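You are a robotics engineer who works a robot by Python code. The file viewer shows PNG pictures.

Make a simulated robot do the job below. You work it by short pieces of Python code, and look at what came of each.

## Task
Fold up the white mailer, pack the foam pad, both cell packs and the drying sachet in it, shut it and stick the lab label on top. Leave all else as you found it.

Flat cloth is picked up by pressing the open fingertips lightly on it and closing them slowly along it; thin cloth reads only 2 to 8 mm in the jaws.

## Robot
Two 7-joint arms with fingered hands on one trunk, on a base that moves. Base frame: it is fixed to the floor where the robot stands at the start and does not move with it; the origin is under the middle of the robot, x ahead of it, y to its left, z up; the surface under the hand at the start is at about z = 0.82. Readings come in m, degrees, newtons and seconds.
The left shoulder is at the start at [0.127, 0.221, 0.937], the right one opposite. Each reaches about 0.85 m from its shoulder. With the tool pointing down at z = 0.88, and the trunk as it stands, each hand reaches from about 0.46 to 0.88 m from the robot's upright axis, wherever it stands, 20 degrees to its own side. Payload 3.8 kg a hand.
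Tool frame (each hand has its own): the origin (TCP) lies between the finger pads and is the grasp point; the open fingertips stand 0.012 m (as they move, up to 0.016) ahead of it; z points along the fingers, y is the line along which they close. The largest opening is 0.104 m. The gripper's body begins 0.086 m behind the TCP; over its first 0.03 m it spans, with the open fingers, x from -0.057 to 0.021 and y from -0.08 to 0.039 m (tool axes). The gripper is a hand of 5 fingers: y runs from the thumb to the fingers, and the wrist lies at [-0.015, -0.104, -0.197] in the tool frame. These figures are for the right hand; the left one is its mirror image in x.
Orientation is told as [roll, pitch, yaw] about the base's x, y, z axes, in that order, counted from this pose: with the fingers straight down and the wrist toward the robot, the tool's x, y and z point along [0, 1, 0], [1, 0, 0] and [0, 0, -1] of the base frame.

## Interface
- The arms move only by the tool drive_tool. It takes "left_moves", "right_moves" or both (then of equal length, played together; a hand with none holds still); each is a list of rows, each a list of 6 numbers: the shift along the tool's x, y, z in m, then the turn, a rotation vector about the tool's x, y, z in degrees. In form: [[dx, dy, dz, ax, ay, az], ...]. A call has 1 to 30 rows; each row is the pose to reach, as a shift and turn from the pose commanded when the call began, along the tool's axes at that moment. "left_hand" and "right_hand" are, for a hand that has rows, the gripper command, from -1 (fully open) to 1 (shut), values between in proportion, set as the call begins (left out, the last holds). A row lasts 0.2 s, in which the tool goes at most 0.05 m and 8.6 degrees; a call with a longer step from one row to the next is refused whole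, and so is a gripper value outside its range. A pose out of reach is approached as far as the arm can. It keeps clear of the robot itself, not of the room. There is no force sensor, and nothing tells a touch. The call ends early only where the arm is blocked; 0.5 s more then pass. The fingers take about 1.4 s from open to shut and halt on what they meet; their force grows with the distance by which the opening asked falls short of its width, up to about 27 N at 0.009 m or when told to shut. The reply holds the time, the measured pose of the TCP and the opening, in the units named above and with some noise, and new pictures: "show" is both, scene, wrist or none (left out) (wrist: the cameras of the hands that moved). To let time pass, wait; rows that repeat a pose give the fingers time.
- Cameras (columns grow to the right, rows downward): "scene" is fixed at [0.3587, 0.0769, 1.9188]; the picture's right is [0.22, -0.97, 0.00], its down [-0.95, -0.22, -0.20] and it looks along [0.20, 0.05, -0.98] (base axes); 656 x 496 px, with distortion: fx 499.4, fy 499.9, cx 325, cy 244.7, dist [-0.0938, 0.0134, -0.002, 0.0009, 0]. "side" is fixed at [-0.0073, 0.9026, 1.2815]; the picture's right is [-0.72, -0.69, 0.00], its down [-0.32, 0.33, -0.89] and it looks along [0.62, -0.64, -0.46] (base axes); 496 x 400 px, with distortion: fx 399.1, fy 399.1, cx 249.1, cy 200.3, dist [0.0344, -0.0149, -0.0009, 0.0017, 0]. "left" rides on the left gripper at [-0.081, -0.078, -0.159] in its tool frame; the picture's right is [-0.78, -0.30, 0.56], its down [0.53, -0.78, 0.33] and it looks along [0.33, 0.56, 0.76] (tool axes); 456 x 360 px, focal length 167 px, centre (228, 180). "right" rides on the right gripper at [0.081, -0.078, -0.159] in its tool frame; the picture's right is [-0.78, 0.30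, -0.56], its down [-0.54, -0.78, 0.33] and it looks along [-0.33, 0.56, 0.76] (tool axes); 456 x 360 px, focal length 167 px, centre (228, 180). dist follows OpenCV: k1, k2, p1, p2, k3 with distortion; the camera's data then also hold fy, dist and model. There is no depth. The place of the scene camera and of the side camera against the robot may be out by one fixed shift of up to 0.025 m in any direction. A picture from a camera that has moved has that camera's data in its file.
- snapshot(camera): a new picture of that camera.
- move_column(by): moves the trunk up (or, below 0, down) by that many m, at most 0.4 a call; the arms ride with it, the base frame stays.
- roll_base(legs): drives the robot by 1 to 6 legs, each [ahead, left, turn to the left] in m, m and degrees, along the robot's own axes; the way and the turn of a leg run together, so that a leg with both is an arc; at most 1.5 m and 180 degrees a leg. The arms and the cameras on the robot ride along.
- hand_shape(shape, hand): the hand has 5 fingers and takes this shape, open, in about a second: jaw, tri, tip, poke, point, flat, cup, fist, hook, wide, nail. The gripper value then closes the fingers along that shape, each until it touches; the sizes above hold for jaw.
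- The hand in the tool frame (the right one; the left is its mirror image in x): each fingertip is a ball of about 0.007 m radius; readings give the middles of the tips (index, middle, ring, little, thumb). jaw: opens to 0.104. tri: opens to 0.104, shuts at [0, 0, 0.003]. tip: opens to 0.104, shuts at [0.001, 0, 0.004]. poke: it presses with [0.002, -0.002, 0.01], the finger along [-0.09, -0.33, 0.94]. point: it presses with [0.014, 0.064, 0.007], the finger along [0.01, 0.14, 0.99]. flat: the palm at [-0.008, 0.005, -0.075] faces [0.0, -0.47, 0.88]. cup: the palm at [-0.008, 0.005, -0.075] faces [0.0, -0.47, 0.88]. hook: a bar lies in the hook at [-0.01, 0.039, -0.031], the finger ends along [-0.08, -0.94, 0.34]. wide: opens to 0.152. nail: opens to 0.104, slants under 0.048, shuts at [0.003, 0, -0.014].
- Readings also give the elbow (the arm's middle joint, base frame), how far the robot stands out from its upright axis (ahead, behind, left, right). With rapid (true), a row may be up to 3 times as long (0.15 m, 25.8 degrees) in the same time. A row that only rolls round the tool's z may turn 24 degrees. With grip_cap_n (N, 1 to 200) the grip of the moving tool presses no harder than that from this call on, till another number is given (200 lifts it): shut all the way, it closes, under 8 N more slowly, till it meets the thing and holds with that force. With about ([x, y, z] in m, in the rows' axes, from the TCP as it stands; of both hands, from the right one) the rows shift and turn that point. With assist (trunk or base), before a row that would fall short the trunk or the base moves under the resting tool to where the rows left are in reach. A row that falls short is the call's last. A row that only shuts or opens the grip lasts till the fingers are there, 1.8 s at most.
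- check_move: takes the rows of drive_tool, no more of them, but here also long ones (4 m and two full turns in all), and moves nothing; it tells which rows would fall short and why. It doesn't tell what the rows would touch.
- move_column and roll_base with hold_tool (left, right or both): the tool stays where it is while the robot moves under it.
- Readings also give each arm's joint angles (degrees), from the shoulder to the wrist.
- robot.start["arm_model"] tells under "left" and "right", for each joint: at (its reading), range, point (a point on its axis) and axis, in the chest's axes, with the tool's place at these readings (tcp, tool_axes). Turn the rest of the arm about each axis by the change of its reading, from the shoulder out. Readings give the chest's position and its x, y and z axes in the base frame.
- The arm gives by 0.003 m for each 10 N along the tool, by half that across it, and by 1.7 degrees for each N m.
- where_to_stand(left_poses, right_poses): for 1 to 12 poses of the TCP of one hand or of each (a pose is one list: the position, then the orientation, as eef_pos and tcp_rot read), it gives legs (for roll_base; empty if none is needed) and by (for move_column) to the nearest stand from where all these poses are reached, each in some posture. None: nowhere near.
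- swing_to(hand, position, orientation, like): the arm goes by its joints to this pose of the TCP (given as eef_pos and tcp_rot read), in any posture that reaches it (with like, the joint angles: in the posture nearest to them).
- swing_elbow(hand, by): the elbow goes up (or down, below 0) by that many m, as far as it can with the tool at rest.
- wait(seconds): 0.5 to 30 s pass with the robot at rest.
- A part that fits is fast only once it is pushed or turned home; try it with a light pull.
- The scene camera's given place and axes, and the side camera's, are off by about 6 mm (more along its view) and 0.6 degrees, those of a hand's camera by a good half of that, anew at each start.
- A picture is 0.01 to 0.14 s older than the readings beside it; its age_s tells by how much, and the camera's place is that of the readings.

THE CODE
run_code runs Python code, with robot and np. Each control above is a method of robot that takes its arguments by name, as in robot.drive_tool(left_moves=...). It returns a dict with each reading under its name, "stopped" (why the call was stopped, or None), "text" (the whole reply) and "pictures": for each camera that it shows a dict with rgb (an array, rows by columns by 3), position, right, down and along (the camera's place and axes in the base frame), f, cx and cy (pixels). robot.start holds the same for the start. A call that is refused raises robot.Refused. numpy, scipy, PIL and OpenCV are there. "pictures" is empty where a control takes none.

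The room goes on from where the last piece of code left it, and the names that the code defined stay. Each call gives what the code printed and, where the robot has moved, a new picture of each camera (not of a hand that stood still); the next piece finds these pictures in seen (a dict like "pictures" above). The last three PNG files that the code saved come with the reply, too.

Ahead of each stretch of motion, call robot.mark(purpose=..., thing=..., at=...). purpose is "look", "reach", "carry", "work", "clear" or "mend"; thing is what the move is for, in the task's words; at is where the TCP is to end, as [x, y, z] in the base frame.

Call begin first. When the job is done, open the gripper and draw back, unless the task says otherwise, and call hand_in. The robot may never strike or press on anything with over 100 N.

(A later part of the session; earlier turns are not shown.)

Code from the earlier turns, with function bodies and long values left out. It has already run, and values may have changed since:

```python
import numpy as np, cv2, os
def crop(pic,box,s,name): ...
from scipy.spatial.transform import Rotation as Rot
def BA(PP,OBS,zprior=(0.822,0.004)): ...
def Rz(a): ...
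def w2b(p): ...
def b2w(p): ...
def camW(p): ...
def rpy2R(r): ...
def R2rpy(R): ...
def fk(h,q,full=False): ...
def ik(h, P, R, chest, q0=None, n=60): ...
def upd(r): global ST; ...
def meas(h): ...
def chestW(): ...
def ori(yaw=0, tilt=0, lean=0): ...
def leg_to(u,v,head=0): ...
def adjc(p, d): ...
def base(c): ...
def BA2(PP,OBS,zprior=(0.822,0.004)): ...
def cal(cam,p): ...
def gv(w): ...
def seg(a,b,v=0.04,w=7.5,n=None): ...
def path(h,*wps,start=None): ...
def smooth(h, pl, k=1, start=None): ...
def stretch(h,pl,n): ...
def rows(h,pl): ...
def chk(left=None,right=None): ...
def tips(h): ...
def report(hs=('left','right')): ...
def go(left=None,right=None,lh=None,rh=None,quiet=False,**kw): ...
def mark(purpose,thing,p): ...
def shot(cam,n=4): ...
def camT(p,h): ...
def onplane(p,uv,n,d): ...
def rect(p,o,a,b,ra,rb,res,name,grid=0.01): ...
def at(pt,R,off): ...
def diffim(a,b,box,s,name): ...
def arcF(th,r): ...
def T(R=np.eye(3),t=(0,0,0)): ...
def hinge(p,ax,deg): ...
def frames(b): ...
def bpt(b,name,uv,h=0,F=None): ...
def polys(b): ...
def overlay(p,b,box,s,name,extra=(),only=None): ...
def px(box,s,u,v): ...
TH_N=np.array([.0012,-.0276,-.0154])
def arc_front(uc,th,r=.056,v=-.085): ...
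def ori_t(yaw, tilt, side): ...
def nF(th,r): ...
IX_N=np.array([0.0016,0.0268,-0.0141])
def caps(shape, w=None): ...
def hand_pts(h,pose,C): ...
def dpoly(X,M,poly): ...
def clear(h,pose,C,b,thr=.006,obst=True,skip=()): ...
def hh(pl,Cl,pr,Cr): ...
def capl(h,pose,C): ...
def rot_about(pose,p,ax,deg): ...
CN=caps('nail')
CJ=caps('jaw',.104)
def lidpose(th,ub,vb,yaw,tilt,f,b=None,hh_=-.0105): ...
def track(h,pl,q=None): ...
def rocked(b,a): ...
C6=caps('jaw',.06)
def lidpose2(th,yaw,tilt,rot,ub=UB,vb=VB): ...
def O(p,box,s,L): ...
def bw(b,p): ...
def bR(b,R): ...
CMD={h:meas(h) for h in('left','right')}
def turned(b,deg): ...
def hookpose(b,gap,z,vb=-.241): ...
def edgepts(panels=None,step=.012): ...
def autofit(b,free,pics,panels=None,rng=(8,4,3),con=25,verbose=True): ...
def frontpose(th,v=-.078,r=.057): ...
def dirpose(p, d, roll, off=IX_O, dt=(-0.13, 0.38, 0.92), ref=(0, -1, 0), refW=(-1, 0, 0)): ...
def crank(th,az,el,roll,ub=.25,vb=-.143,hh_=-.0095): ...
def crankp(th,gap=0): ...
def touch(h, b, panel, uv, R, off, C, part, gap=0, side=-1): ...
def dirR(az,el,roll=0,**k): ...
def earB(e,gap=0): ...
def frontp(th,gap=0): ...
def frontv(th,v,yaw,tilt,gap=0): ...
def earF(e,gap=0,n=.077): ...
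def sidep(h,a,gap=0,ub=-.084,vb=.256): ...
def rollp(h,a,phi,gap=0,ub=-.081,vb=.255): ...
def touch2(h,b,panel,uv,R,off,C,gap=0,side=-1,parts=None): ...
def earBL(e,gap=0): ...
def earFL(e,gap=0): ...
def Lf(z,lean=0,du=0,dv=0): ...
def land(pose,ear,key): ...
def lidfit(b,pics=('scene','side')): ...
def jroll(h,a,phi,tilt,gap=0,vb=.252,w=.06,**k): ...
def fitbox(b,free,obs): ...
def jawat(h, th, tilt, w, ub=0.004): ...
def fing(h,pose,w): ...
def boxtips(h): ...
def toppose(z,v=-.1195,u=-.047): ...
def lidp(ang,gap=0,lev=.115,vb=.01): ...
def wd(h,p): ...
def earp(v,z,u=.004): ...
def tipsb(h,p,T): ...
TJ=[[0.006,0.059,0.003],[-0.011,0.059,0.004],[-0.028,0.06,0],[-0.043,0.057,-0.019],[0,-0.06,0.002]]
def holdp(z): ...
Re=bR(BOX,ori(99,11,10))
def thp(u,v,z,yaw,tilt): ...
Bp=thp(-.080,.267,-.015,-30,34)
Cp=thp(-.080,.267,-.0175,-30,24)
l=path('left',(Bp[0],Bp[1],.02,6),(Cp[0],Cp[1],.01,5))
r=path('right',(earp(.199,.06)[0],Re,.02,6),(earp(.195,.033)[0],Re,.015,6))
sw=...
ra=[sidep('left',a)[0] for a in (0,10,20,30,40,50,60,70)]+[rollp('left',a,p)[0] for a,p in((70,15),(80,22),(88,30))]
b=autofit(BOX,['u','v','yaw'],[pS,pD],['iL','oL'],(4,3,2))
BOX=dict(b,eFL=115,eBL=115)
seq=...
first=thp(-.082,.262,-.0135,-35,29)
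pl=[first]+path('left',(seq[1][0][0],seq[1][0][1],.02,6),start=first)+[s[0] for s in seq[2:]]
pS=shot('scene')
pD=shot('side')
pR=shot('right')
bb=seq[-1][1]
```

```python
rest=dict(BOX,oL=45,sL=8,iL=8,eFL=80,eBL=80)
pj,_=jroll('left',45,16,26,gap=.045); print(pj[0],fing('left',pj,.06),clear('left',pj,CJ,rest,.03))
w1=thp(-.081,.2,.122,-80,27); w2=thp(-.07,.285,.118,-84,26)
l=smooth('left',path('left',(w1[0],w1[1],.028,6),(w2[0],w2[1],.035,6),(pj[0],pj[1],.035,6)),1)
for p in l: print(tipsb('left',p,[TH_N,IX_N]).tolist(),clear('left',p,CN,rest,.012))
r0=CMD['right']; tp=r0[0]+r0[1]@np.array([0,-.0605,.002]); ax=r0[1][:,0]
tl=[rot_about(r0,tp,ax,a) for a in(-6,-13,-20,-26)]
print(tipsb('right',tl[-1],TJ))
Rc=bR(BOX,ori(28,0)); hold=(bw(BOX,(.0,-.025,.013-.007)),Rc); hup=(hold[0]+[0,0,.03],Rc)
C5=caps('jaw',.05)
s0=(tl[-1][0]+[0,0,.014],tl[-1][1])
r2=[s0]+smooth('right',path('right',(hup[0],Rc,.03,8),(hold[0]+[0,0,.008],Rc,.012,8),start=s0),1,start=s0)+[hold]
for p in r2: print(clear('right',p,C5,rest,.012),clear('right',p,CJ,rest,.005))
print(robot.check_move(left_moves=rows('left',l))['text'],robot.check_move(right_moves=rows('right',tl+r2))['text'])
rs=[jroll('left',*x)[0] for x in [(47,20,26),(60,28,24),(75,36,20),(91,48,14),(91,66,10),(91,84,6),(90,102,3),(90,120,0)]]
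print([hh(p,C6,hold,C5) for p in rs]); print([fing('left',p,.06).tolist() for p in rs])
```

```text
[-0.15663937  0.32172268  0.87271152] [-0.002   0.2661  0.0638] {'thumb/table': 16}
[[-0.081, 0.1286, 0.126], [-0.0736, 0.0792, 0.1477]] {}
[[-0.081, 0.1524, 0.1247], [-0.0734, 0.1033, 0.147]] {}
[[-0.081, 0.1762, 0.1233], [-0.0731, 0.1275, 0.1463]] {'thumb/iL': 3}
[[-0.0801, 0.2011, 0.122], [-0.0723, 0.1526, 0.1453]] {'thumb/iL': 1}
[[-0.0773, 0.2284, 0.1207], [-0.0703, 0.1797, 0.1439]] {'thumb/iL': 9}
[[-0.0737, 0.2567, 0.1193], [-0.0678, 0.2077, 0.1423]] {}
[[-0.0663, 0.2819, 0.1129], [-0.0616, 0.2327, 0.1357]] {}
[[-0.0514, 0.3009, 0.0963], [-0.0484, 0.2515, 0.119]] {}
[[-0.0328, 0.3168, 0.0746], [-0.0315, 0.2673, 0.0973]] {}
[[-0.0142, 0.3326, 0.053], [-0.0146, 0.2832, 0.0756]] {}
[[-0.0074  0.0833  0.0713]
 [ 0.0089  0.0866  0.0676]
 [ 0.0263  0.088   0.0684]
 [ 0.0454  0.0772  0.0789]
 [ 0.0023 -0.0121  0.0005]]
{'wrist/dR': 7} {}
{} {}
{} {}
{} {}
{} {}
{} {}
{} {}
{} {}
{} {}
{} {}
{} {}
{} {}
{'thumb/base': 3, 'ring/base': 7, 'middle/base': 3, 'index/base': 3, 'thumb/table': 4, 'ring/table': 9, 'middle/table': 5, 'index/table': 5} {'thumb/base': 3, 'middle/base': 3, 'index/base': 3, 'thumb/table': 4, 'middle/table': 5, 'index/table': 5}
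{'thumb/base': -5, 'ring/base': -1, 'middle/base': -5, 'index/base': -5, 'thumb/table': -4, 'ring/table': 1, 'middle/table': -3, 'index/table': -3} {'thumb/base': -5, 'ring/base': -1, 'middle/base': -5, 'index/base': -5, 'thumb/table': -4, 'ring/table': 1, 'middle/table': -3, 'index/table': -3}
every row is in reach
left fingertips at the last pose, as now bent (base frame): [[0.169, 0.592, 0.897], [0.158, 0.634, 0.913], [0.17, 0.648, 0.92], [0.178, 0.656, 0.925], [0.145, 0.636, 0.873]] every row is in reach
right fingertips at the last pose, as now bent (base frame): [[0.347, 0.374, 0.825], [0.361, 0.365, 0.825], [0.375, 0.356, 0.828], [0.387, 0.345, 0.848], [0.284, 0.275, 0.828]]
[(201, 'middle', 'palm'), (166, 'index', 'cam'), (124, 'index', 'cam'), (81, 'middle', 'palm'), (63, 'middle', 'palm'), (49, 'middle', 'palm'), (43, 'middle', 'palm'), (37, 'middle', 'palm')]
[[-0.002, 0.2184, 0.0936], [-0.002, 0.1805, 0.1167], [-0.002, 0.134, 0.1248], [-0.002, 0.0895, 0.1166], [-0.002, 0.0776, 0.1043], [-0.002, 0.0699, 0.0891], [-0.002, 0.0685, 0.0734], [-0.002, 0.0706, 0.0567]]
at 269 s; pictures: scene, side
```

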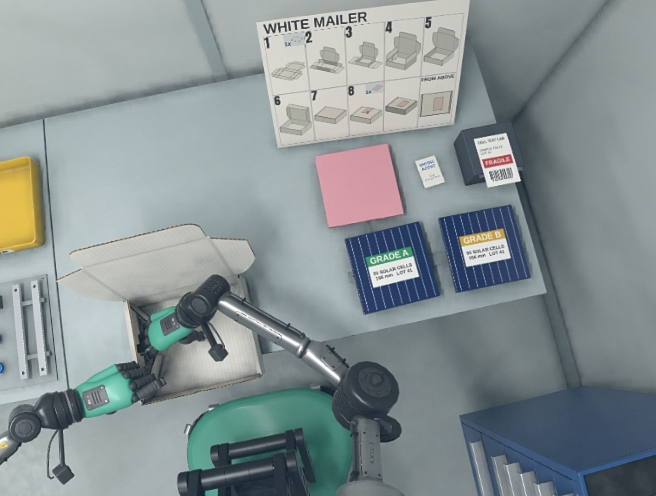

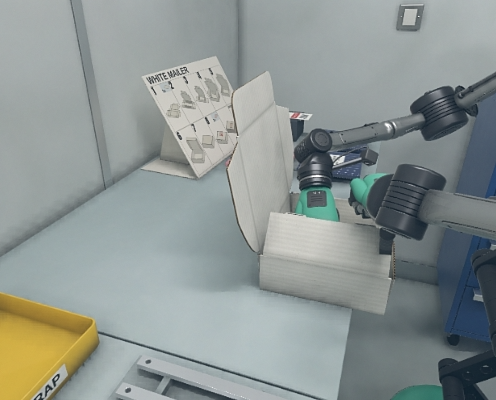

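```python
pj,_=jroll('left',47,20,22); pj=(pj[0]+bR(BOX,np.eye(3))@[0,.05,.004],pj[1])
w2=thp(-.066,.27,.118,-84,25)
l=smooth('left',path('left',(w1[0],w1[1],.028,6),(w2[0],w2[1],.035,6),(pj[0],pj[1],.035,6)),1)
print(tipsb('left',pj,TJ),clear('left',pj,CJ,rest,.03)); print([clear('left',p,CN,rest,.012) for p in l[4:]])
Rt=bR(BOX,ori(95,36,1)); tl=path('right',(*at(tp,Rt,[0,-.0605,.002]),.03,7))
tl=[at(tp,p[1],[0,-.0605,.002]) for p in tl]
s0=(tl[-1][0]+[0,0,.014],tl[-1][1])
hold=(bw(BOX,(.0,-.025,.005)),Rc); hup=(hold[0]+[0,0,.035],Rc)
r2=[s0]+smooth('right',path('right',(hup[0],Rc,.03,8.3),(hold[0]+[0,0,.009],Rc,.014,8),start=s0),1,start=s0)+[hold]
print(tipsb('right',tl[-1],TJ),[clear('right',p,CJ,rest,.02,skip=('base','eFL','eBL'),obst=False) for p in tl+r2])
t=robot.check_move(left_moves=rows('left',l))['text']+robot.check_move(right_moves=rows('right',tl+r2))['text']; print(t)
if 'short' not in t:
    mark('clear','mailer left side wall',pj[0])
    go(l,[CMD['right']]*(len(l)-len(tl))+tl,quiet=True)
    mark('reach','mailer floor',hold[0])
    go(None,r2,rh=gv(.05))
    pS=shot('scene'); pD=shot('side'); pR=shot('right')
    overlay(pS,rest,(50,210,290,420),5,'a.png'); overlay(pD,rest,(200,130,440,380),5,'b.png')
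```

```text
[[-0.019   0.2502  0.106 ]
 [-0.002   0.2498  0.1051]
 [ 0.015   0.2504  0.1092]
 [ 0.03    0.2603  0.1257]
 [-0.013   0.3609  0.0624]] {}
[{'thumb/iL': 5}, {}, {}, {}, {}, {}]
[[-0.011   0.084   0.0697]
 [ 0.0059  0.086   0.0686]
 [ 0.023   0.086   0.0722]
 [ 0.0394  0.0738  0.0855]
 [ 0.0022 -0.0121  0.0005]] [{}, {}, {}, {'wrist/eBR': 14, 'wrist/oR': 13, 'wrist/sR': 9, 'wrist/iR': 10}, {}, {}, {}, {}, {}, {}, {}, {}, {}, {}, {}, {}, {}, {}]
every row is in reach
left fingertips at the last pose, as now bent (base frame): [[0.167, 0.595, 0.931], [0.157, 0.636, 0.95], [0.169, 0.649, 0.957], [0.178, 0.657, 0.962], [0.143, 0.64, 0.911]]every row is in reach
right fingertips at the last pose, as now bent (base frame): [[0.347, 0.374, 0.824], [0.361, 0.365, 0.824], [0.375, 0.356, 0.827], [0.382, 0.34, 0.843], [0.283, 0.276, 0.827]]
t 277.3
right at [-0.1326 -0.0031  0.8334] off mm [1.9 0.8 6.9] deg [0.  0.  0.1] w 0.0497 q [24.8, 26.6, -53.3, 113.4, 15.5, -70.2, 30.3] elb [-0.4  -0.34  0.98]
   tips tool [0.0058, 0.0313, 0.0039] [-0.0006, -0.0331, 0.0025] W [[-0.1083, 0.0175, 0.8295], [-0.161, -0.02, 0.8309]]
at 277 s; pictures: scene, right, left, side, a.png, b.png
```

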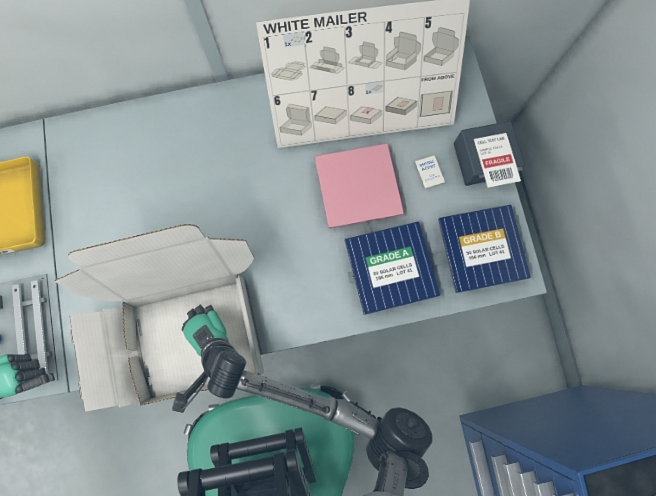

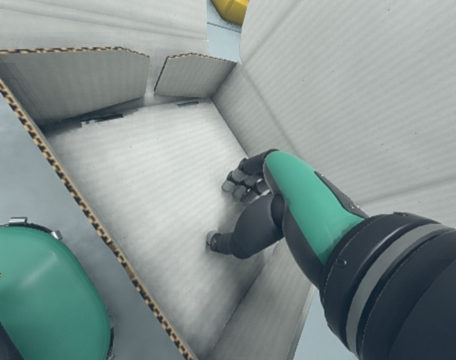

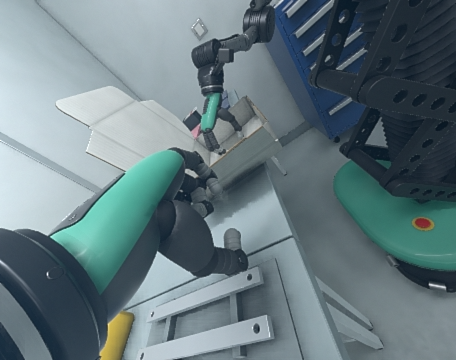

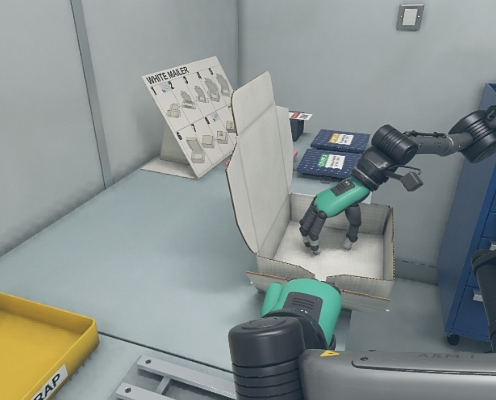

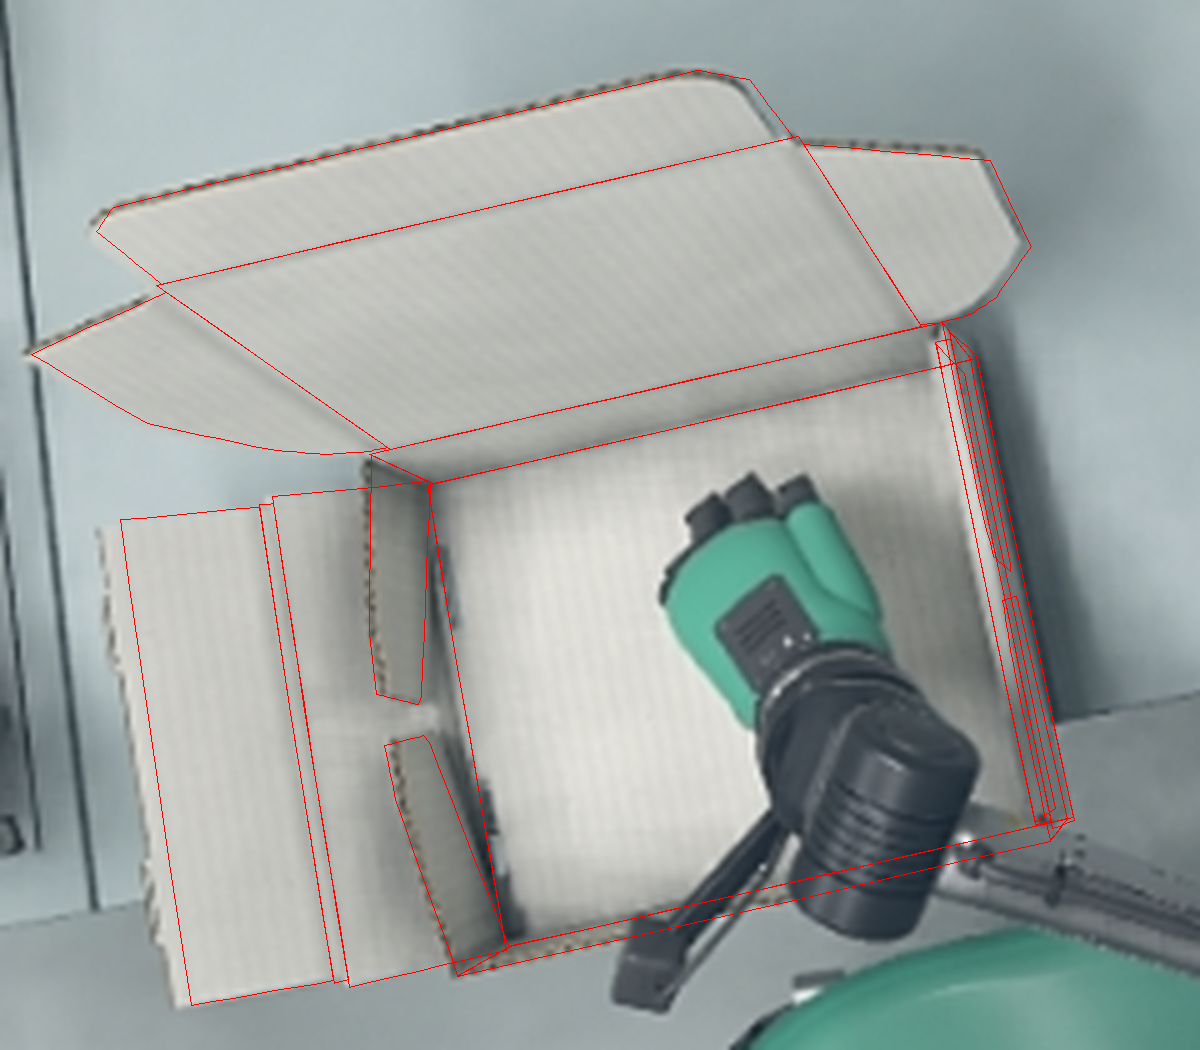

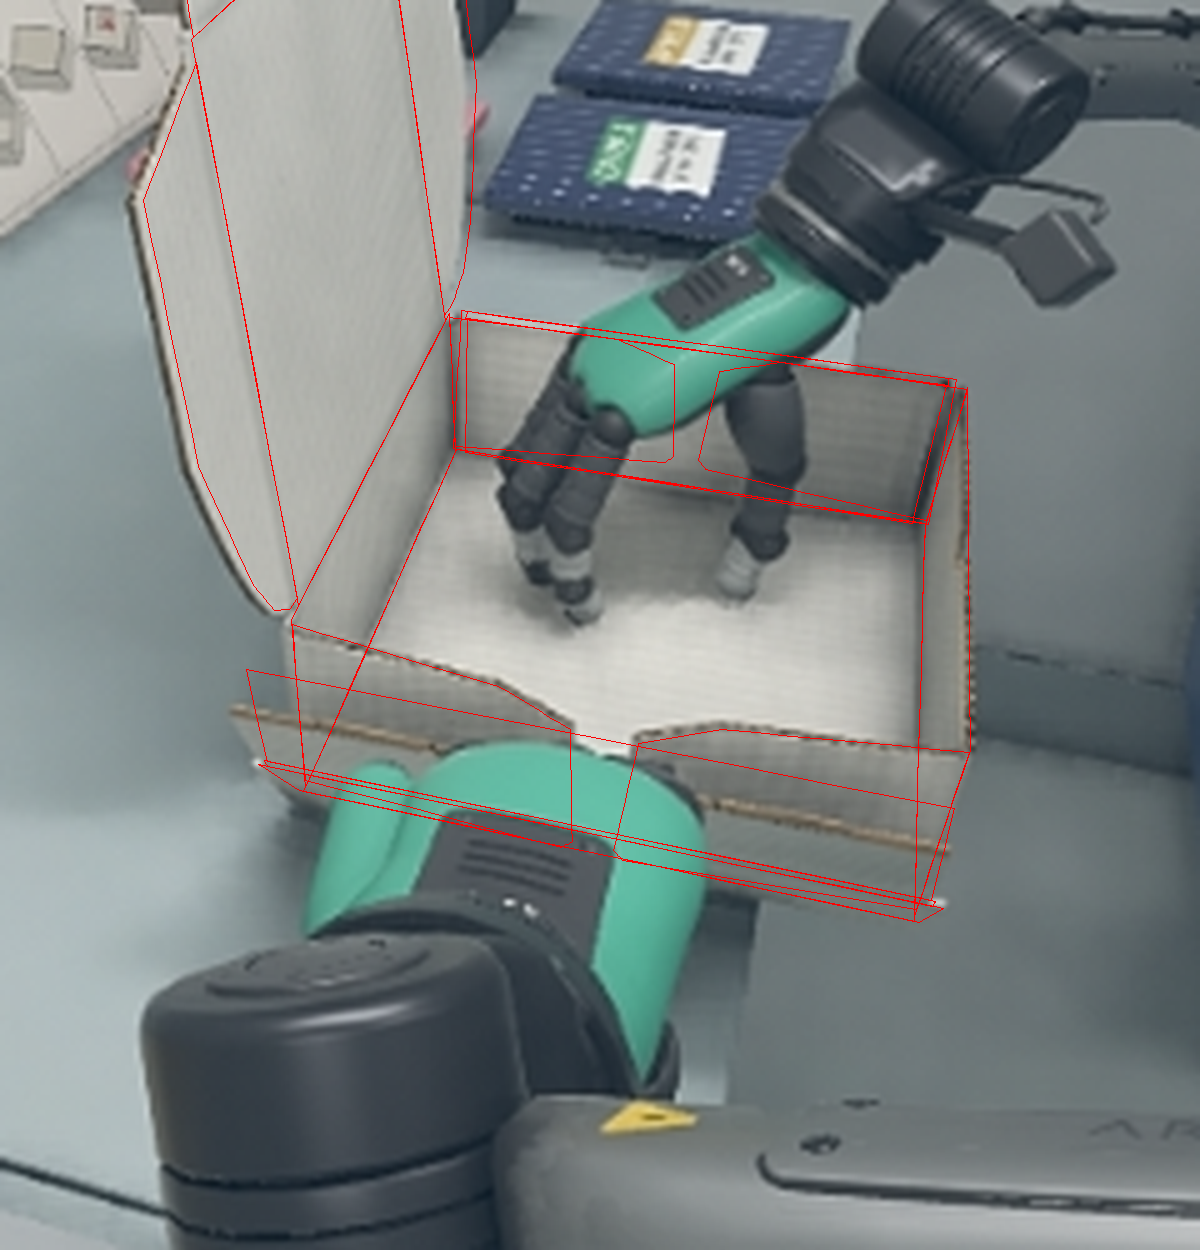

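```python
b1=(50,210,290,420); b2=(200,130,440,380)
obs=O(pS,b1,5,[('iL',(.096,.2685),(98,530)),('iL',(-.096,.2685),(176,1008)),('oL',(.103,.195),(268,495)),('F',(-.17,.1225),(457,975)),('B',(.171,.1225),(368,460)),('dL',(.3426,.1748),(27,352)),('dR',(.3426,-.1748),(982,152))])
obs+=O(pD,b2,5,[('iL',(.096,.2685),(230,710)),('iL',(-.096,.2685),(948,852)),('oL',(.103,.195),(252,762)),('oL',(-.103,.195),(944,905)),('F',(-.17,.1225),(970,752)),('B',(.171,.1225),(287,622)),('dL',(.3426,.1748),(132,200)),('eBL',(.1527,.2197),(572,725)),('eFL',(-.1527,.2197),(633,736))])
b=fitbox(rest,['u','v','yaw','F','B','lid','oL','iL','eFL','eBL'],obs)
overlay(pS,b,b1,5,'a.png'); overlay(pD,b,b2,5,'b.png')
```

```text
{'u': -0.1333, 'v': 0.0225, 'yaw': 1.9598, 'F': 84.5715, 'B': 85.5366, 'lid': -6.8794, 'oL': 46.1506, 'iL': -4.1924, 'eFL': 82.2655, 'eBL': 82.9546} res [ 0.6 -0.8 -0.4 -0.1  0.2  0.1 -0.3 -0.1 -0.5 -1.1 -0.3 -0.4  0.  -0.2
  0.4  0.1  0.1  0.2  0.7  0.3 -0.5 -0.1 -0.4 -0.2  0.5  0.1  0.5  0.8
  0.3  0.1  0.6 -0. ]
at 277 s; pictures: a.png, b.png
```

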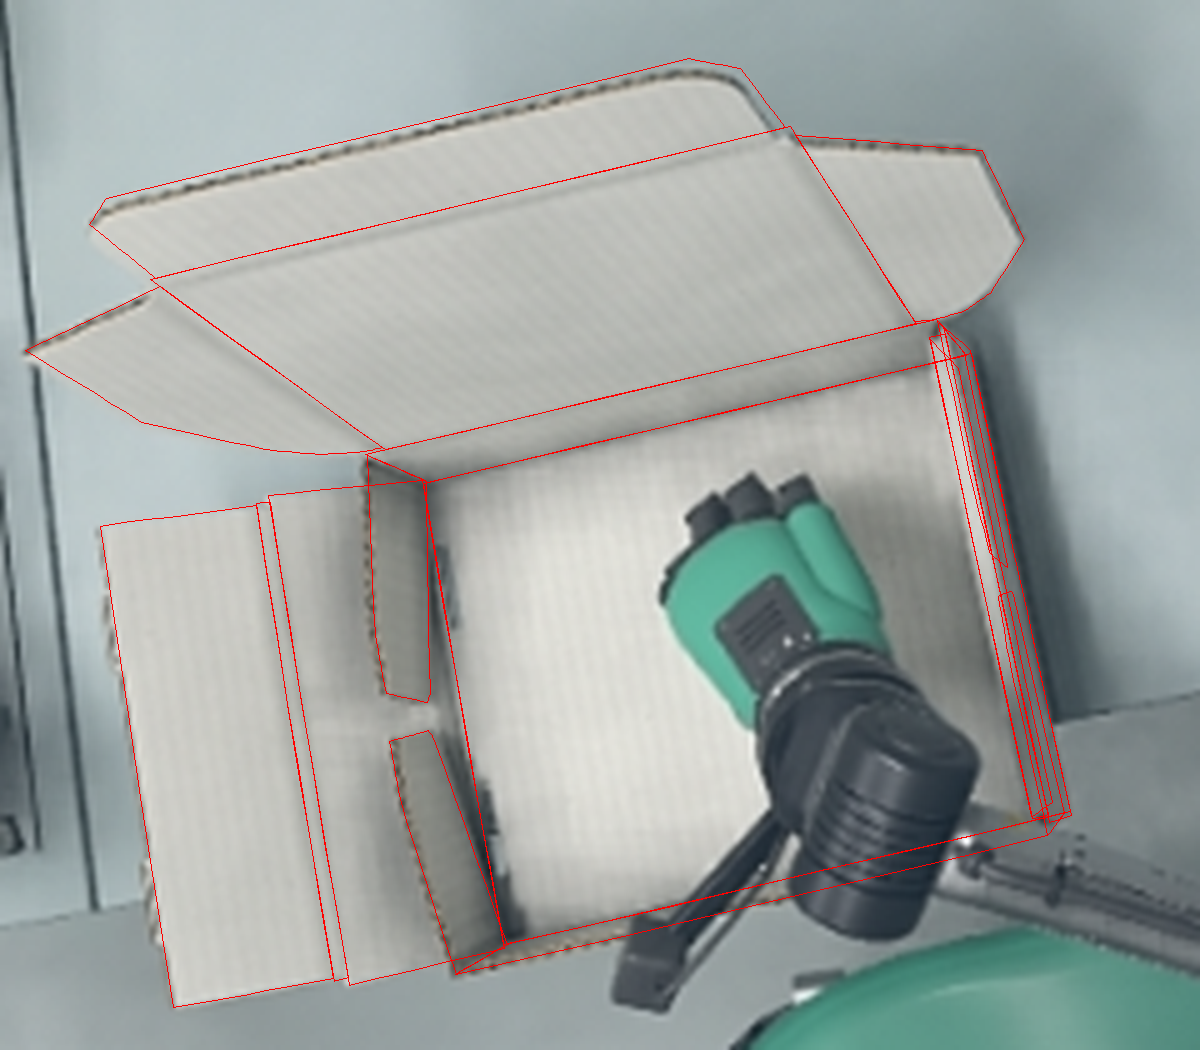

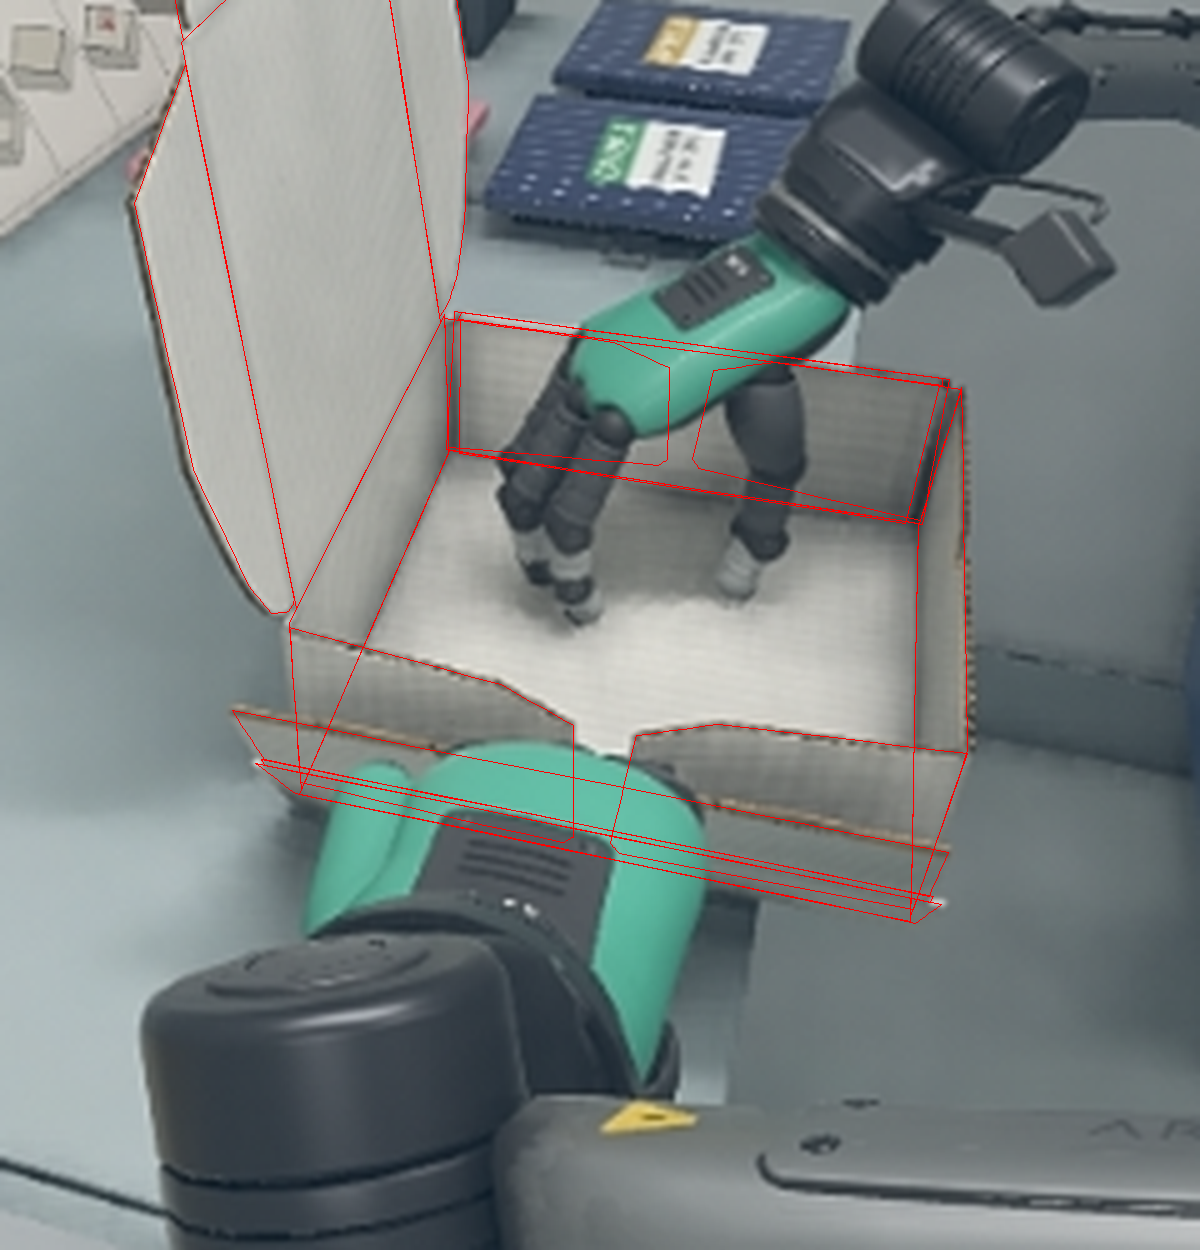

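```python
BOX=dict(b,u=-.1342,yaw=1.8,sL=2,iL=2)
seq=[jroll('left',*x) for x in [(46,4,23),(51,17,23),(60,25,22),(70,30,20),(80,36,17),(91,48,14),(91,66,10),(91,84,6),(90,102,3),(90,118,0)]]
for p,bb in seq: print(round(bb['oL']),fing('left',p,.06),tipsb('left',p,[[0,-.037,.003]])[0],clear('left',p,C6,bb,.008),hh(p,C6,CMD['right'],C5))
pre=(seq[0][0][0]+bR(BOX,np.eye(3))@[0,.014,0],seq[0][0][1])
print(fing('left',CMD['left'],.06),fing('left',pre,.06),tipsb('left',pre,TJ))
print(robot.check_move(left_moves=rows('left',[pre]+[s[0] for s in seq]))['text'])
mark('reach','mailer left side wall',pre[0])
upd(robot.hand_shape(shape='jaw',hand='left')); report(('left',))
```

```text
46 [-0.002   0.2397  0.0693] [-0.013   0.3082  0.0413] {'middle/iL': 4} (220, 'middle', 'index')
51 [-0.002   0.2148  0.0973] [-0.013   0.2833  0.0693] {'ring/iL': 5, 'middle/iL': 2, 'index/iL': 6} (198, 'middle', 'palm')
60 [-0.002   0.1852  0.1155] [-0.013   0.2542  0.0887] {'ring/iL': 6, 'middle/iL': 2, 'index/iL': 5} (171, 'index', 'cam')
70 [-0.002   0.1543  0.1244] [-0.013   0.2241  0.1   ] {'ring/iL': 6, 'middle/iL': 2, 'index/iL': 4} (142, 'index', 'cam')
80 [-0.002   0.1231  0.1251] [-0.013   0.1942  0.1045] {'ring/iL': 4, 'middle/iL': 1, 'index/iL': 1} (115, 'index', 'cam')
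91 [-0.002   0.0895  0.1166] [-0.013   0.1615  0.0996] {'ring/iL': 5, 'middle/iL': 1, 'index/iL': 1} (82, 'middle', 'palm')
91 [-0.002   0.0776  0.1043] [-0.013   0.1506  0.0924] {'ring/iL': 5, 'middle/iL': 1, 'index/iL': 1} (65, 'middle', 'palm')
91 [-0.002   0.0699  0.0891] [-0.013   0.1436  0.0824] {'ring/iL': 5, 'middle/iL': 1, 'index/iL': 1} (50, 'middle', 'palm')
90 [-0.002   0.0685  0.0734] [-0.013   0.1424  0.0705] {'thumb/oL': 7, 'thumb/sL': 7, 'ring/iL': 5, 'middle/iL': 1, 'index/iL': 1} (44, 'middle', 'palm')
90 [-0.002   0.0701  0.0585] [-0.013   0.1441  0.0595] {'ring/iL': 5, 'middle/iL': 1, 'index/iL': 1} (39, 'middle', 'palm')
[-0.0021  0.2689  0.0969] [-0.002   0.2537  0.0693] [[-0.019   0.2339  0.0788]
 [-0.002   0.2335  0.0779]
 [ 0.015   0.2341  0.0819]
 [ 0.03    0.2443  0.0983]
 [-0.013   0.3438  0.0332]]
every row is in reach
left fingertips at the last pose, as now bent (base frame): [[0.259, 0.412, 0.898], [0.253, 0.444, 0.931], [0.267, 0.454, 0.94], [0.276, 0.46, 0.946], [0.234, 0.461, 0.899]]
left at [-0.1576  0.3245  0.9087] off mm [-0.8 -2.1  0.5] deg [-0.1 -0.5  0.1] w 0.0969 q [58.9, 81.1, -80.4, 86.4, -30.0, 71.3, 71.2] elb [-0.44  0.5   1.19]
   tips tool [-0.0047, 0.0568, 0.0044] [-0.0021, -0.0586, 0.002] W [[-0.1608, 0.2701, 0.926], [-0.161, 0.378, 0.8848]]
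at 278 s; pictures: scene, left, side
```

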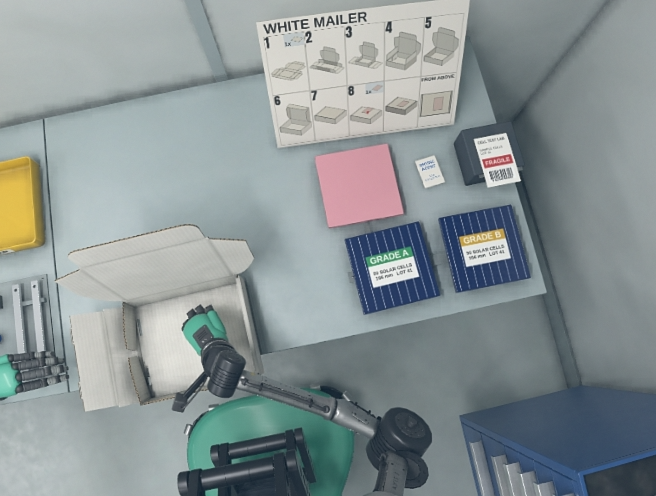

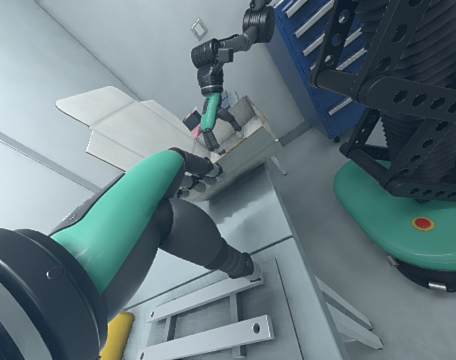

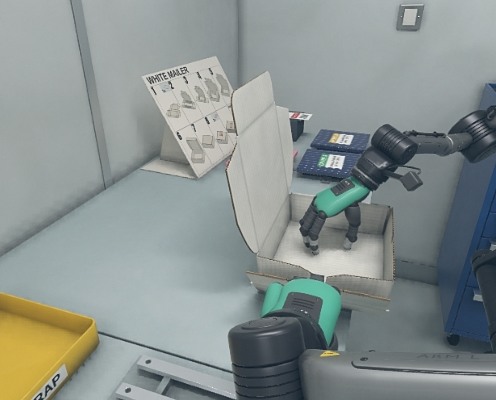

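```python
p0=seq[0][0]; first=(p0[0]+bR(BOX,np.eye(3))@[0,.001,.014],p0[1]); pre=(first[0]+bR(BOX,np.eye(3))@[0,.016,.002],p0[1])
pl=path('left',(pre[0],pre[1],.01,6),(first[0],first[1],.016,6),*[(s[0][0],s[0][1],.022,6) for s in seq[1:]])
print(len(pl))
mark('work','mailer left side wall',pl[-1][0])
go(pl,lh=gv(.06))
pS=shot('scene'); pD=shot('side'); pR=shot('right'); pL=shot('left'); bb=seq[-1][1]
overlay(pS,bb,b1,5,'a.png'); overlay(pR,bb,(0,0,300,250),4,'c.png',only=['oL','iL','sL']); overlay(pL,bb,(120,60,400,360),4,'b.png',only=['oL','iL','sL'])
print(boxtips('left'))
```

```text
18
t 282.4
left at [-0.1486  0.128   0.8864] off mm [ 2.  -1.2  2.4] deg [-0.4 -0.3 -0.1] w 0.061 q [75.7, 62.7, -94.3, 110.8, -75.3, 47.0, 127.0] elb [-0.36  0.46  1.18]
   tips tool [-0.0058, 0.0367, 0.0043] [0.0001, -0.0379, 0.003] W [[-0.1533, 0.0911, 0.8823], [-0.1496, 0.1658, 0.8831]]
[[-0.0169  0.0692  0.0608]
 [ 0.0008  0.0675  0.0615]
 [ 0.0162  0.0682  0.0649]
 [ 0.032   0.0657  0.0776]
 [-0.0109  0.1438  0.0616]]
at 282 s; pictures: scene, left, side, a.png, c.png, b.png
```

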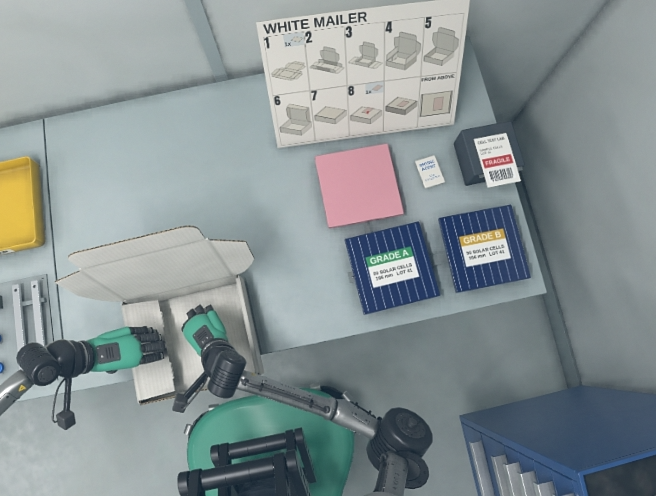

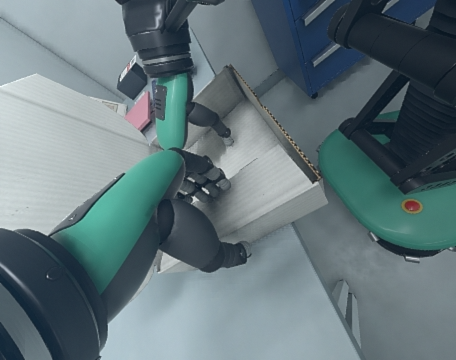

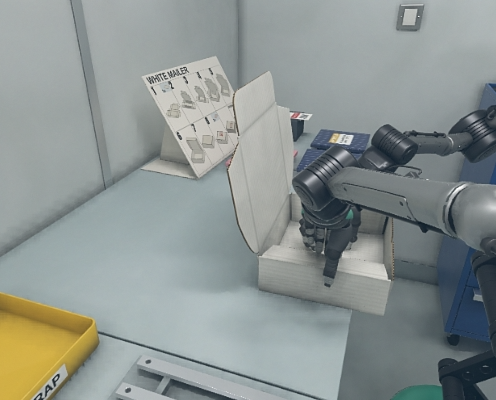

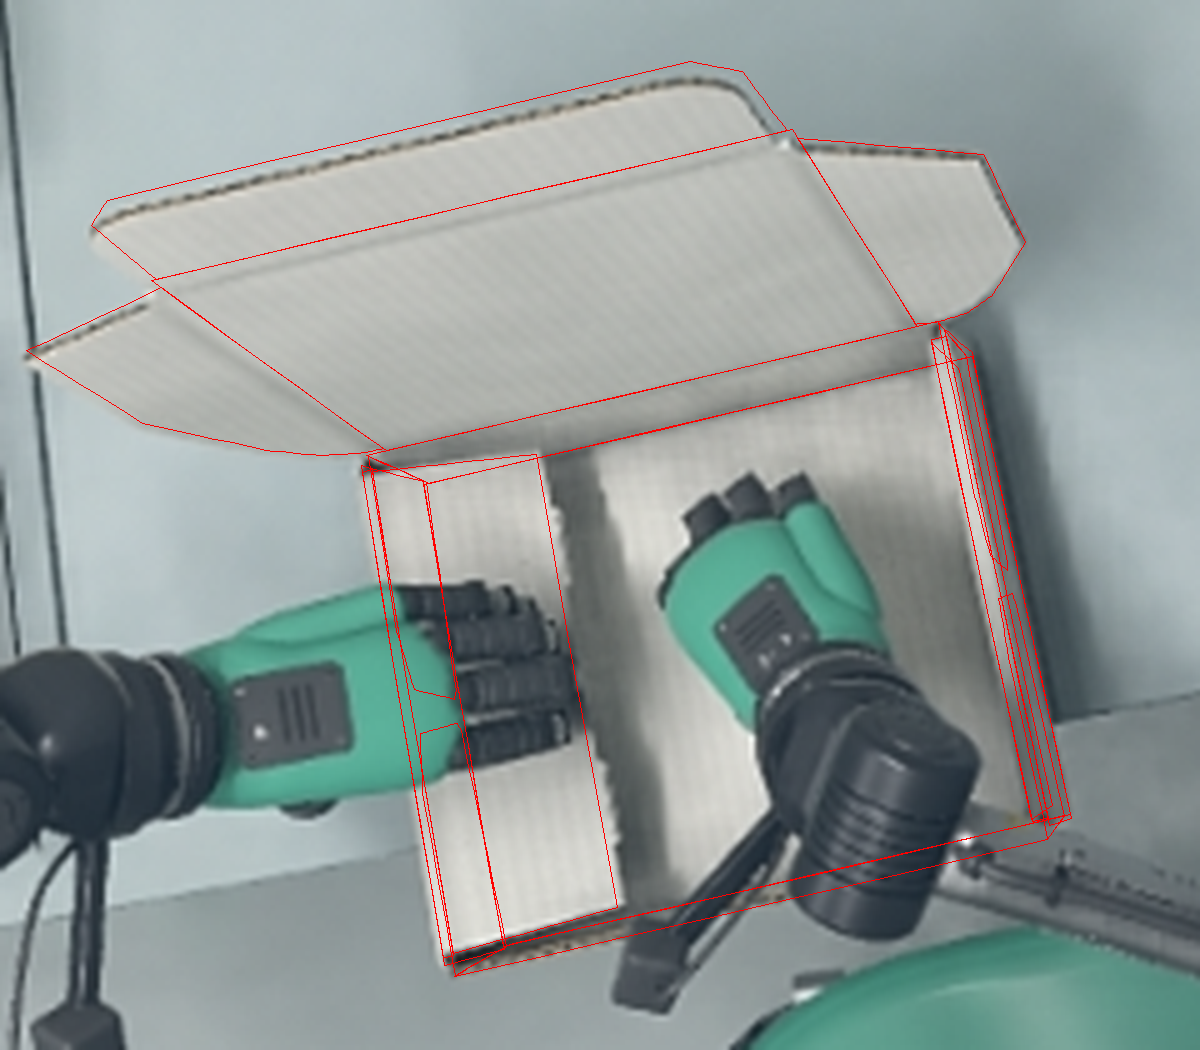

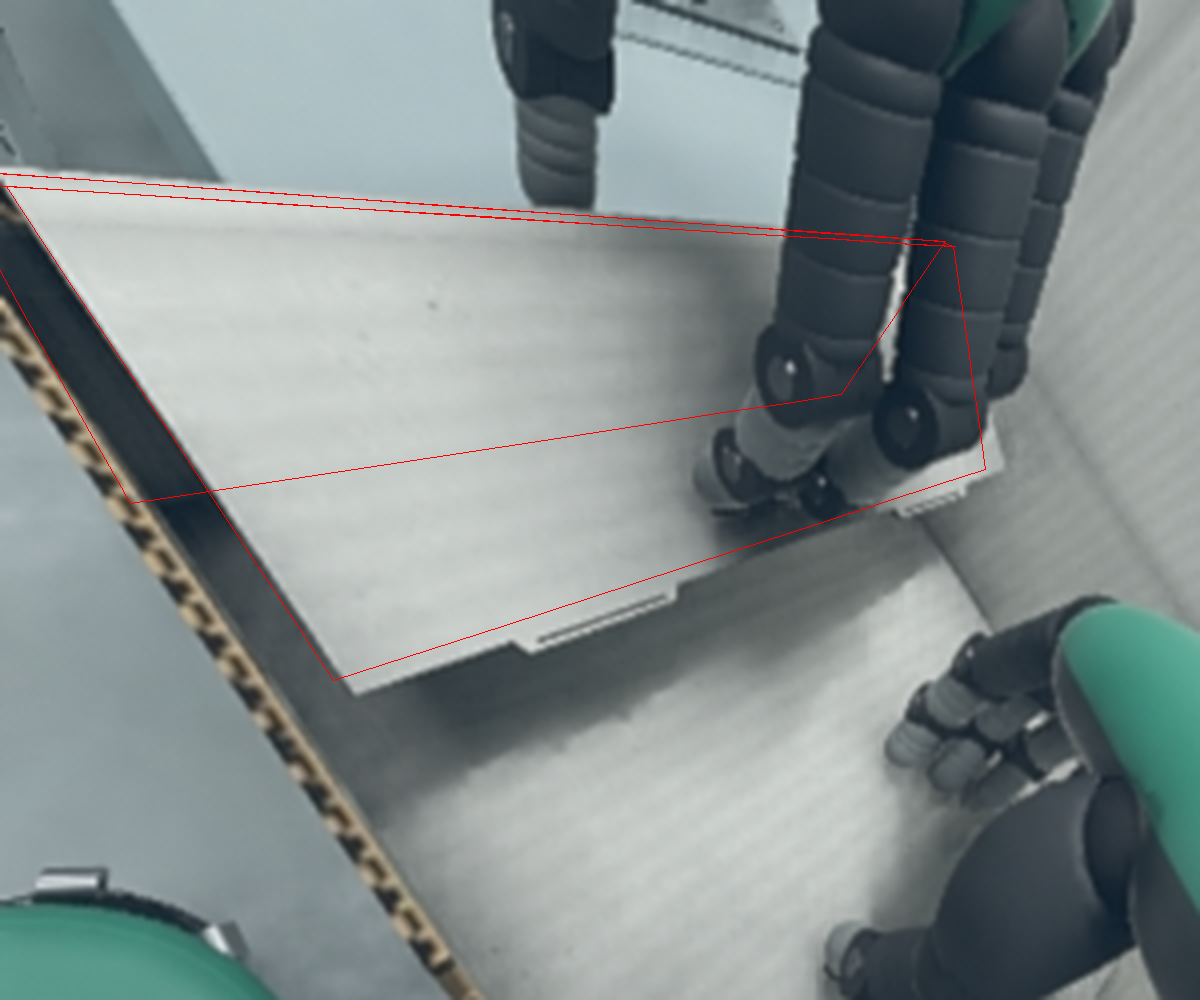

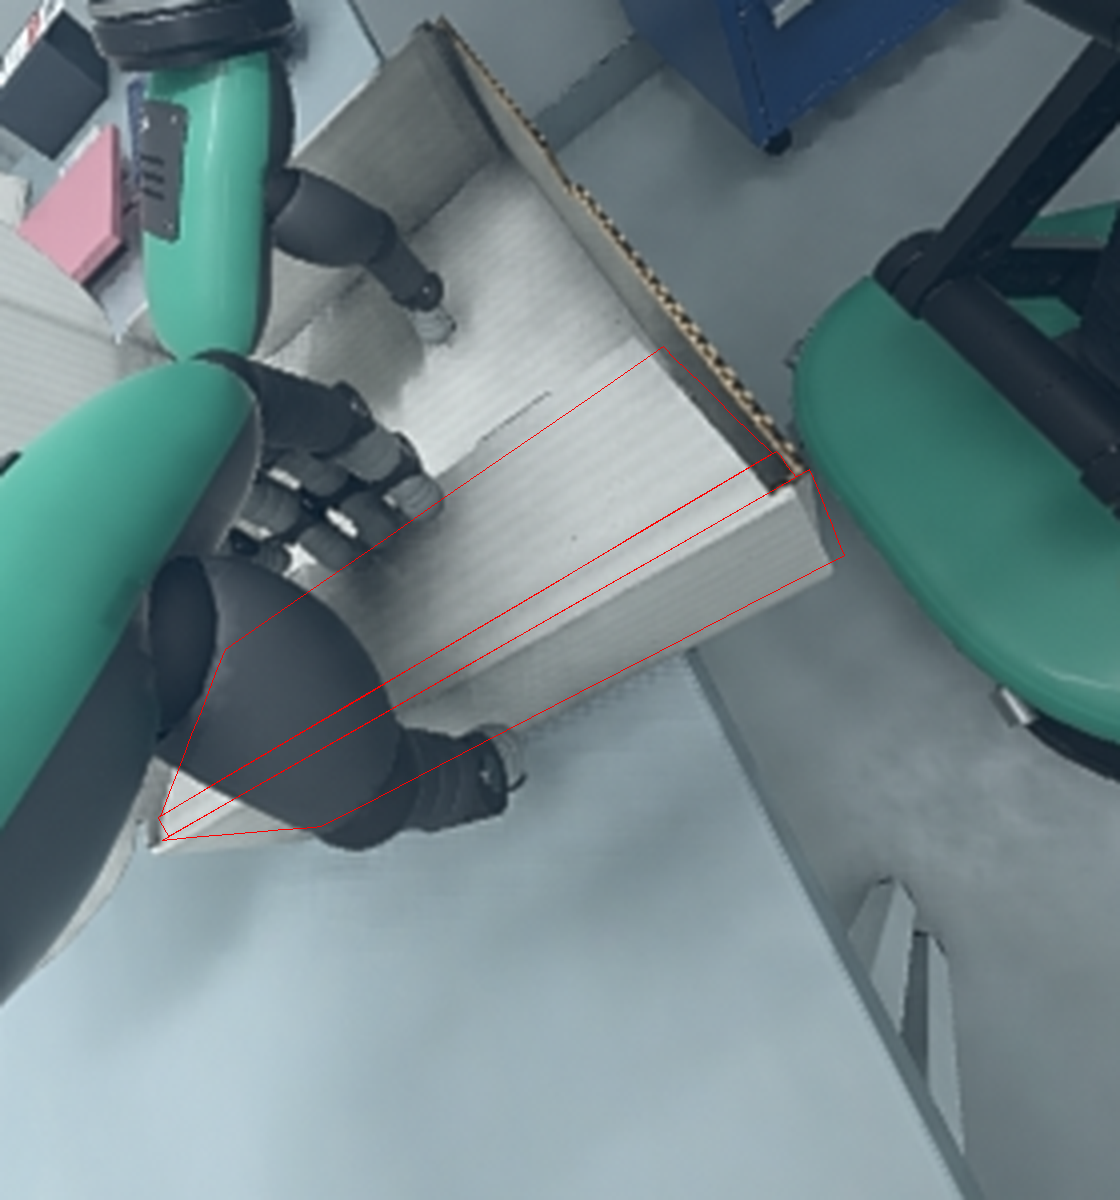

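```python
a1=jawat('left',(.142,.054),0,.05,ub=-.002); a2=jawat('left',(.142,.047),0,.05,ub=.006); a3=jawat('left',(.143,.043),0,.05,ub=.010)
print([fing('left',p,.05) for p in(a1,a2,a3)])
Rp=a3[1]
sh=[(bw(BOX,(.010,v,z)),Rp) for v,z in((.118,.044),(.1235,.041),(.1245,.040))]
mark('work','mailer left side wall',sh[-1][0])
go([a1,a2,a3],lh=gv(.05),quiet=True)
go(sh+[sh[-1]]*7,lh=1,grip_cap_n=22)
pS=shot('scene'); pD=shot('side'); pR=shot('right'); pL=shot('left'); bb=dict(BOX,oL=90,sL=90,iL=90,eFL=90,eBL=90)
overlay(pS,bb,b1,5,'a.png'); overlay(pR,bb,(0,0,300,250),4,'c.png',only=['oL','iL','sL']); crop(pL,(120,60,400,360),4,'b.png')
print(boxtips('left'))
```

```text
[array([0.009, 0.078, 0.053]), array([0.017, 0.078, 0.046]), array([0.021, 0.079, 0.042])]
t 286.1
left at [-0.1283  0.1447  0.862 ] off mm [-0.2 -2.5  0.5] deg [-0.3 -0.3 -0.3] w 0.0397 q [73.0, 60.5, -93.4, 103.3, -71.8, 47.6, 119.5] elb [-0.35  0.45  1.17]
   tips tool [-0.0059, 0.0359, 0.0043] [-0.0001, -0.0142, 0.003] W [[-0.1333, 0.1086, 0.8579], [-0.1288, 0.1589, 0.8589]]
[[0.0037 0.0861 0.0364]
 [0.0207 0.0853 0.0368]
 [0.0362 0.0893 0.0402]
 [0.0519 0.0986 0.0534]
 [0.0097 0.1362 0.0374]]
at 287 s; pictures: scene, left, side, a.png, c.png, b.png
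```

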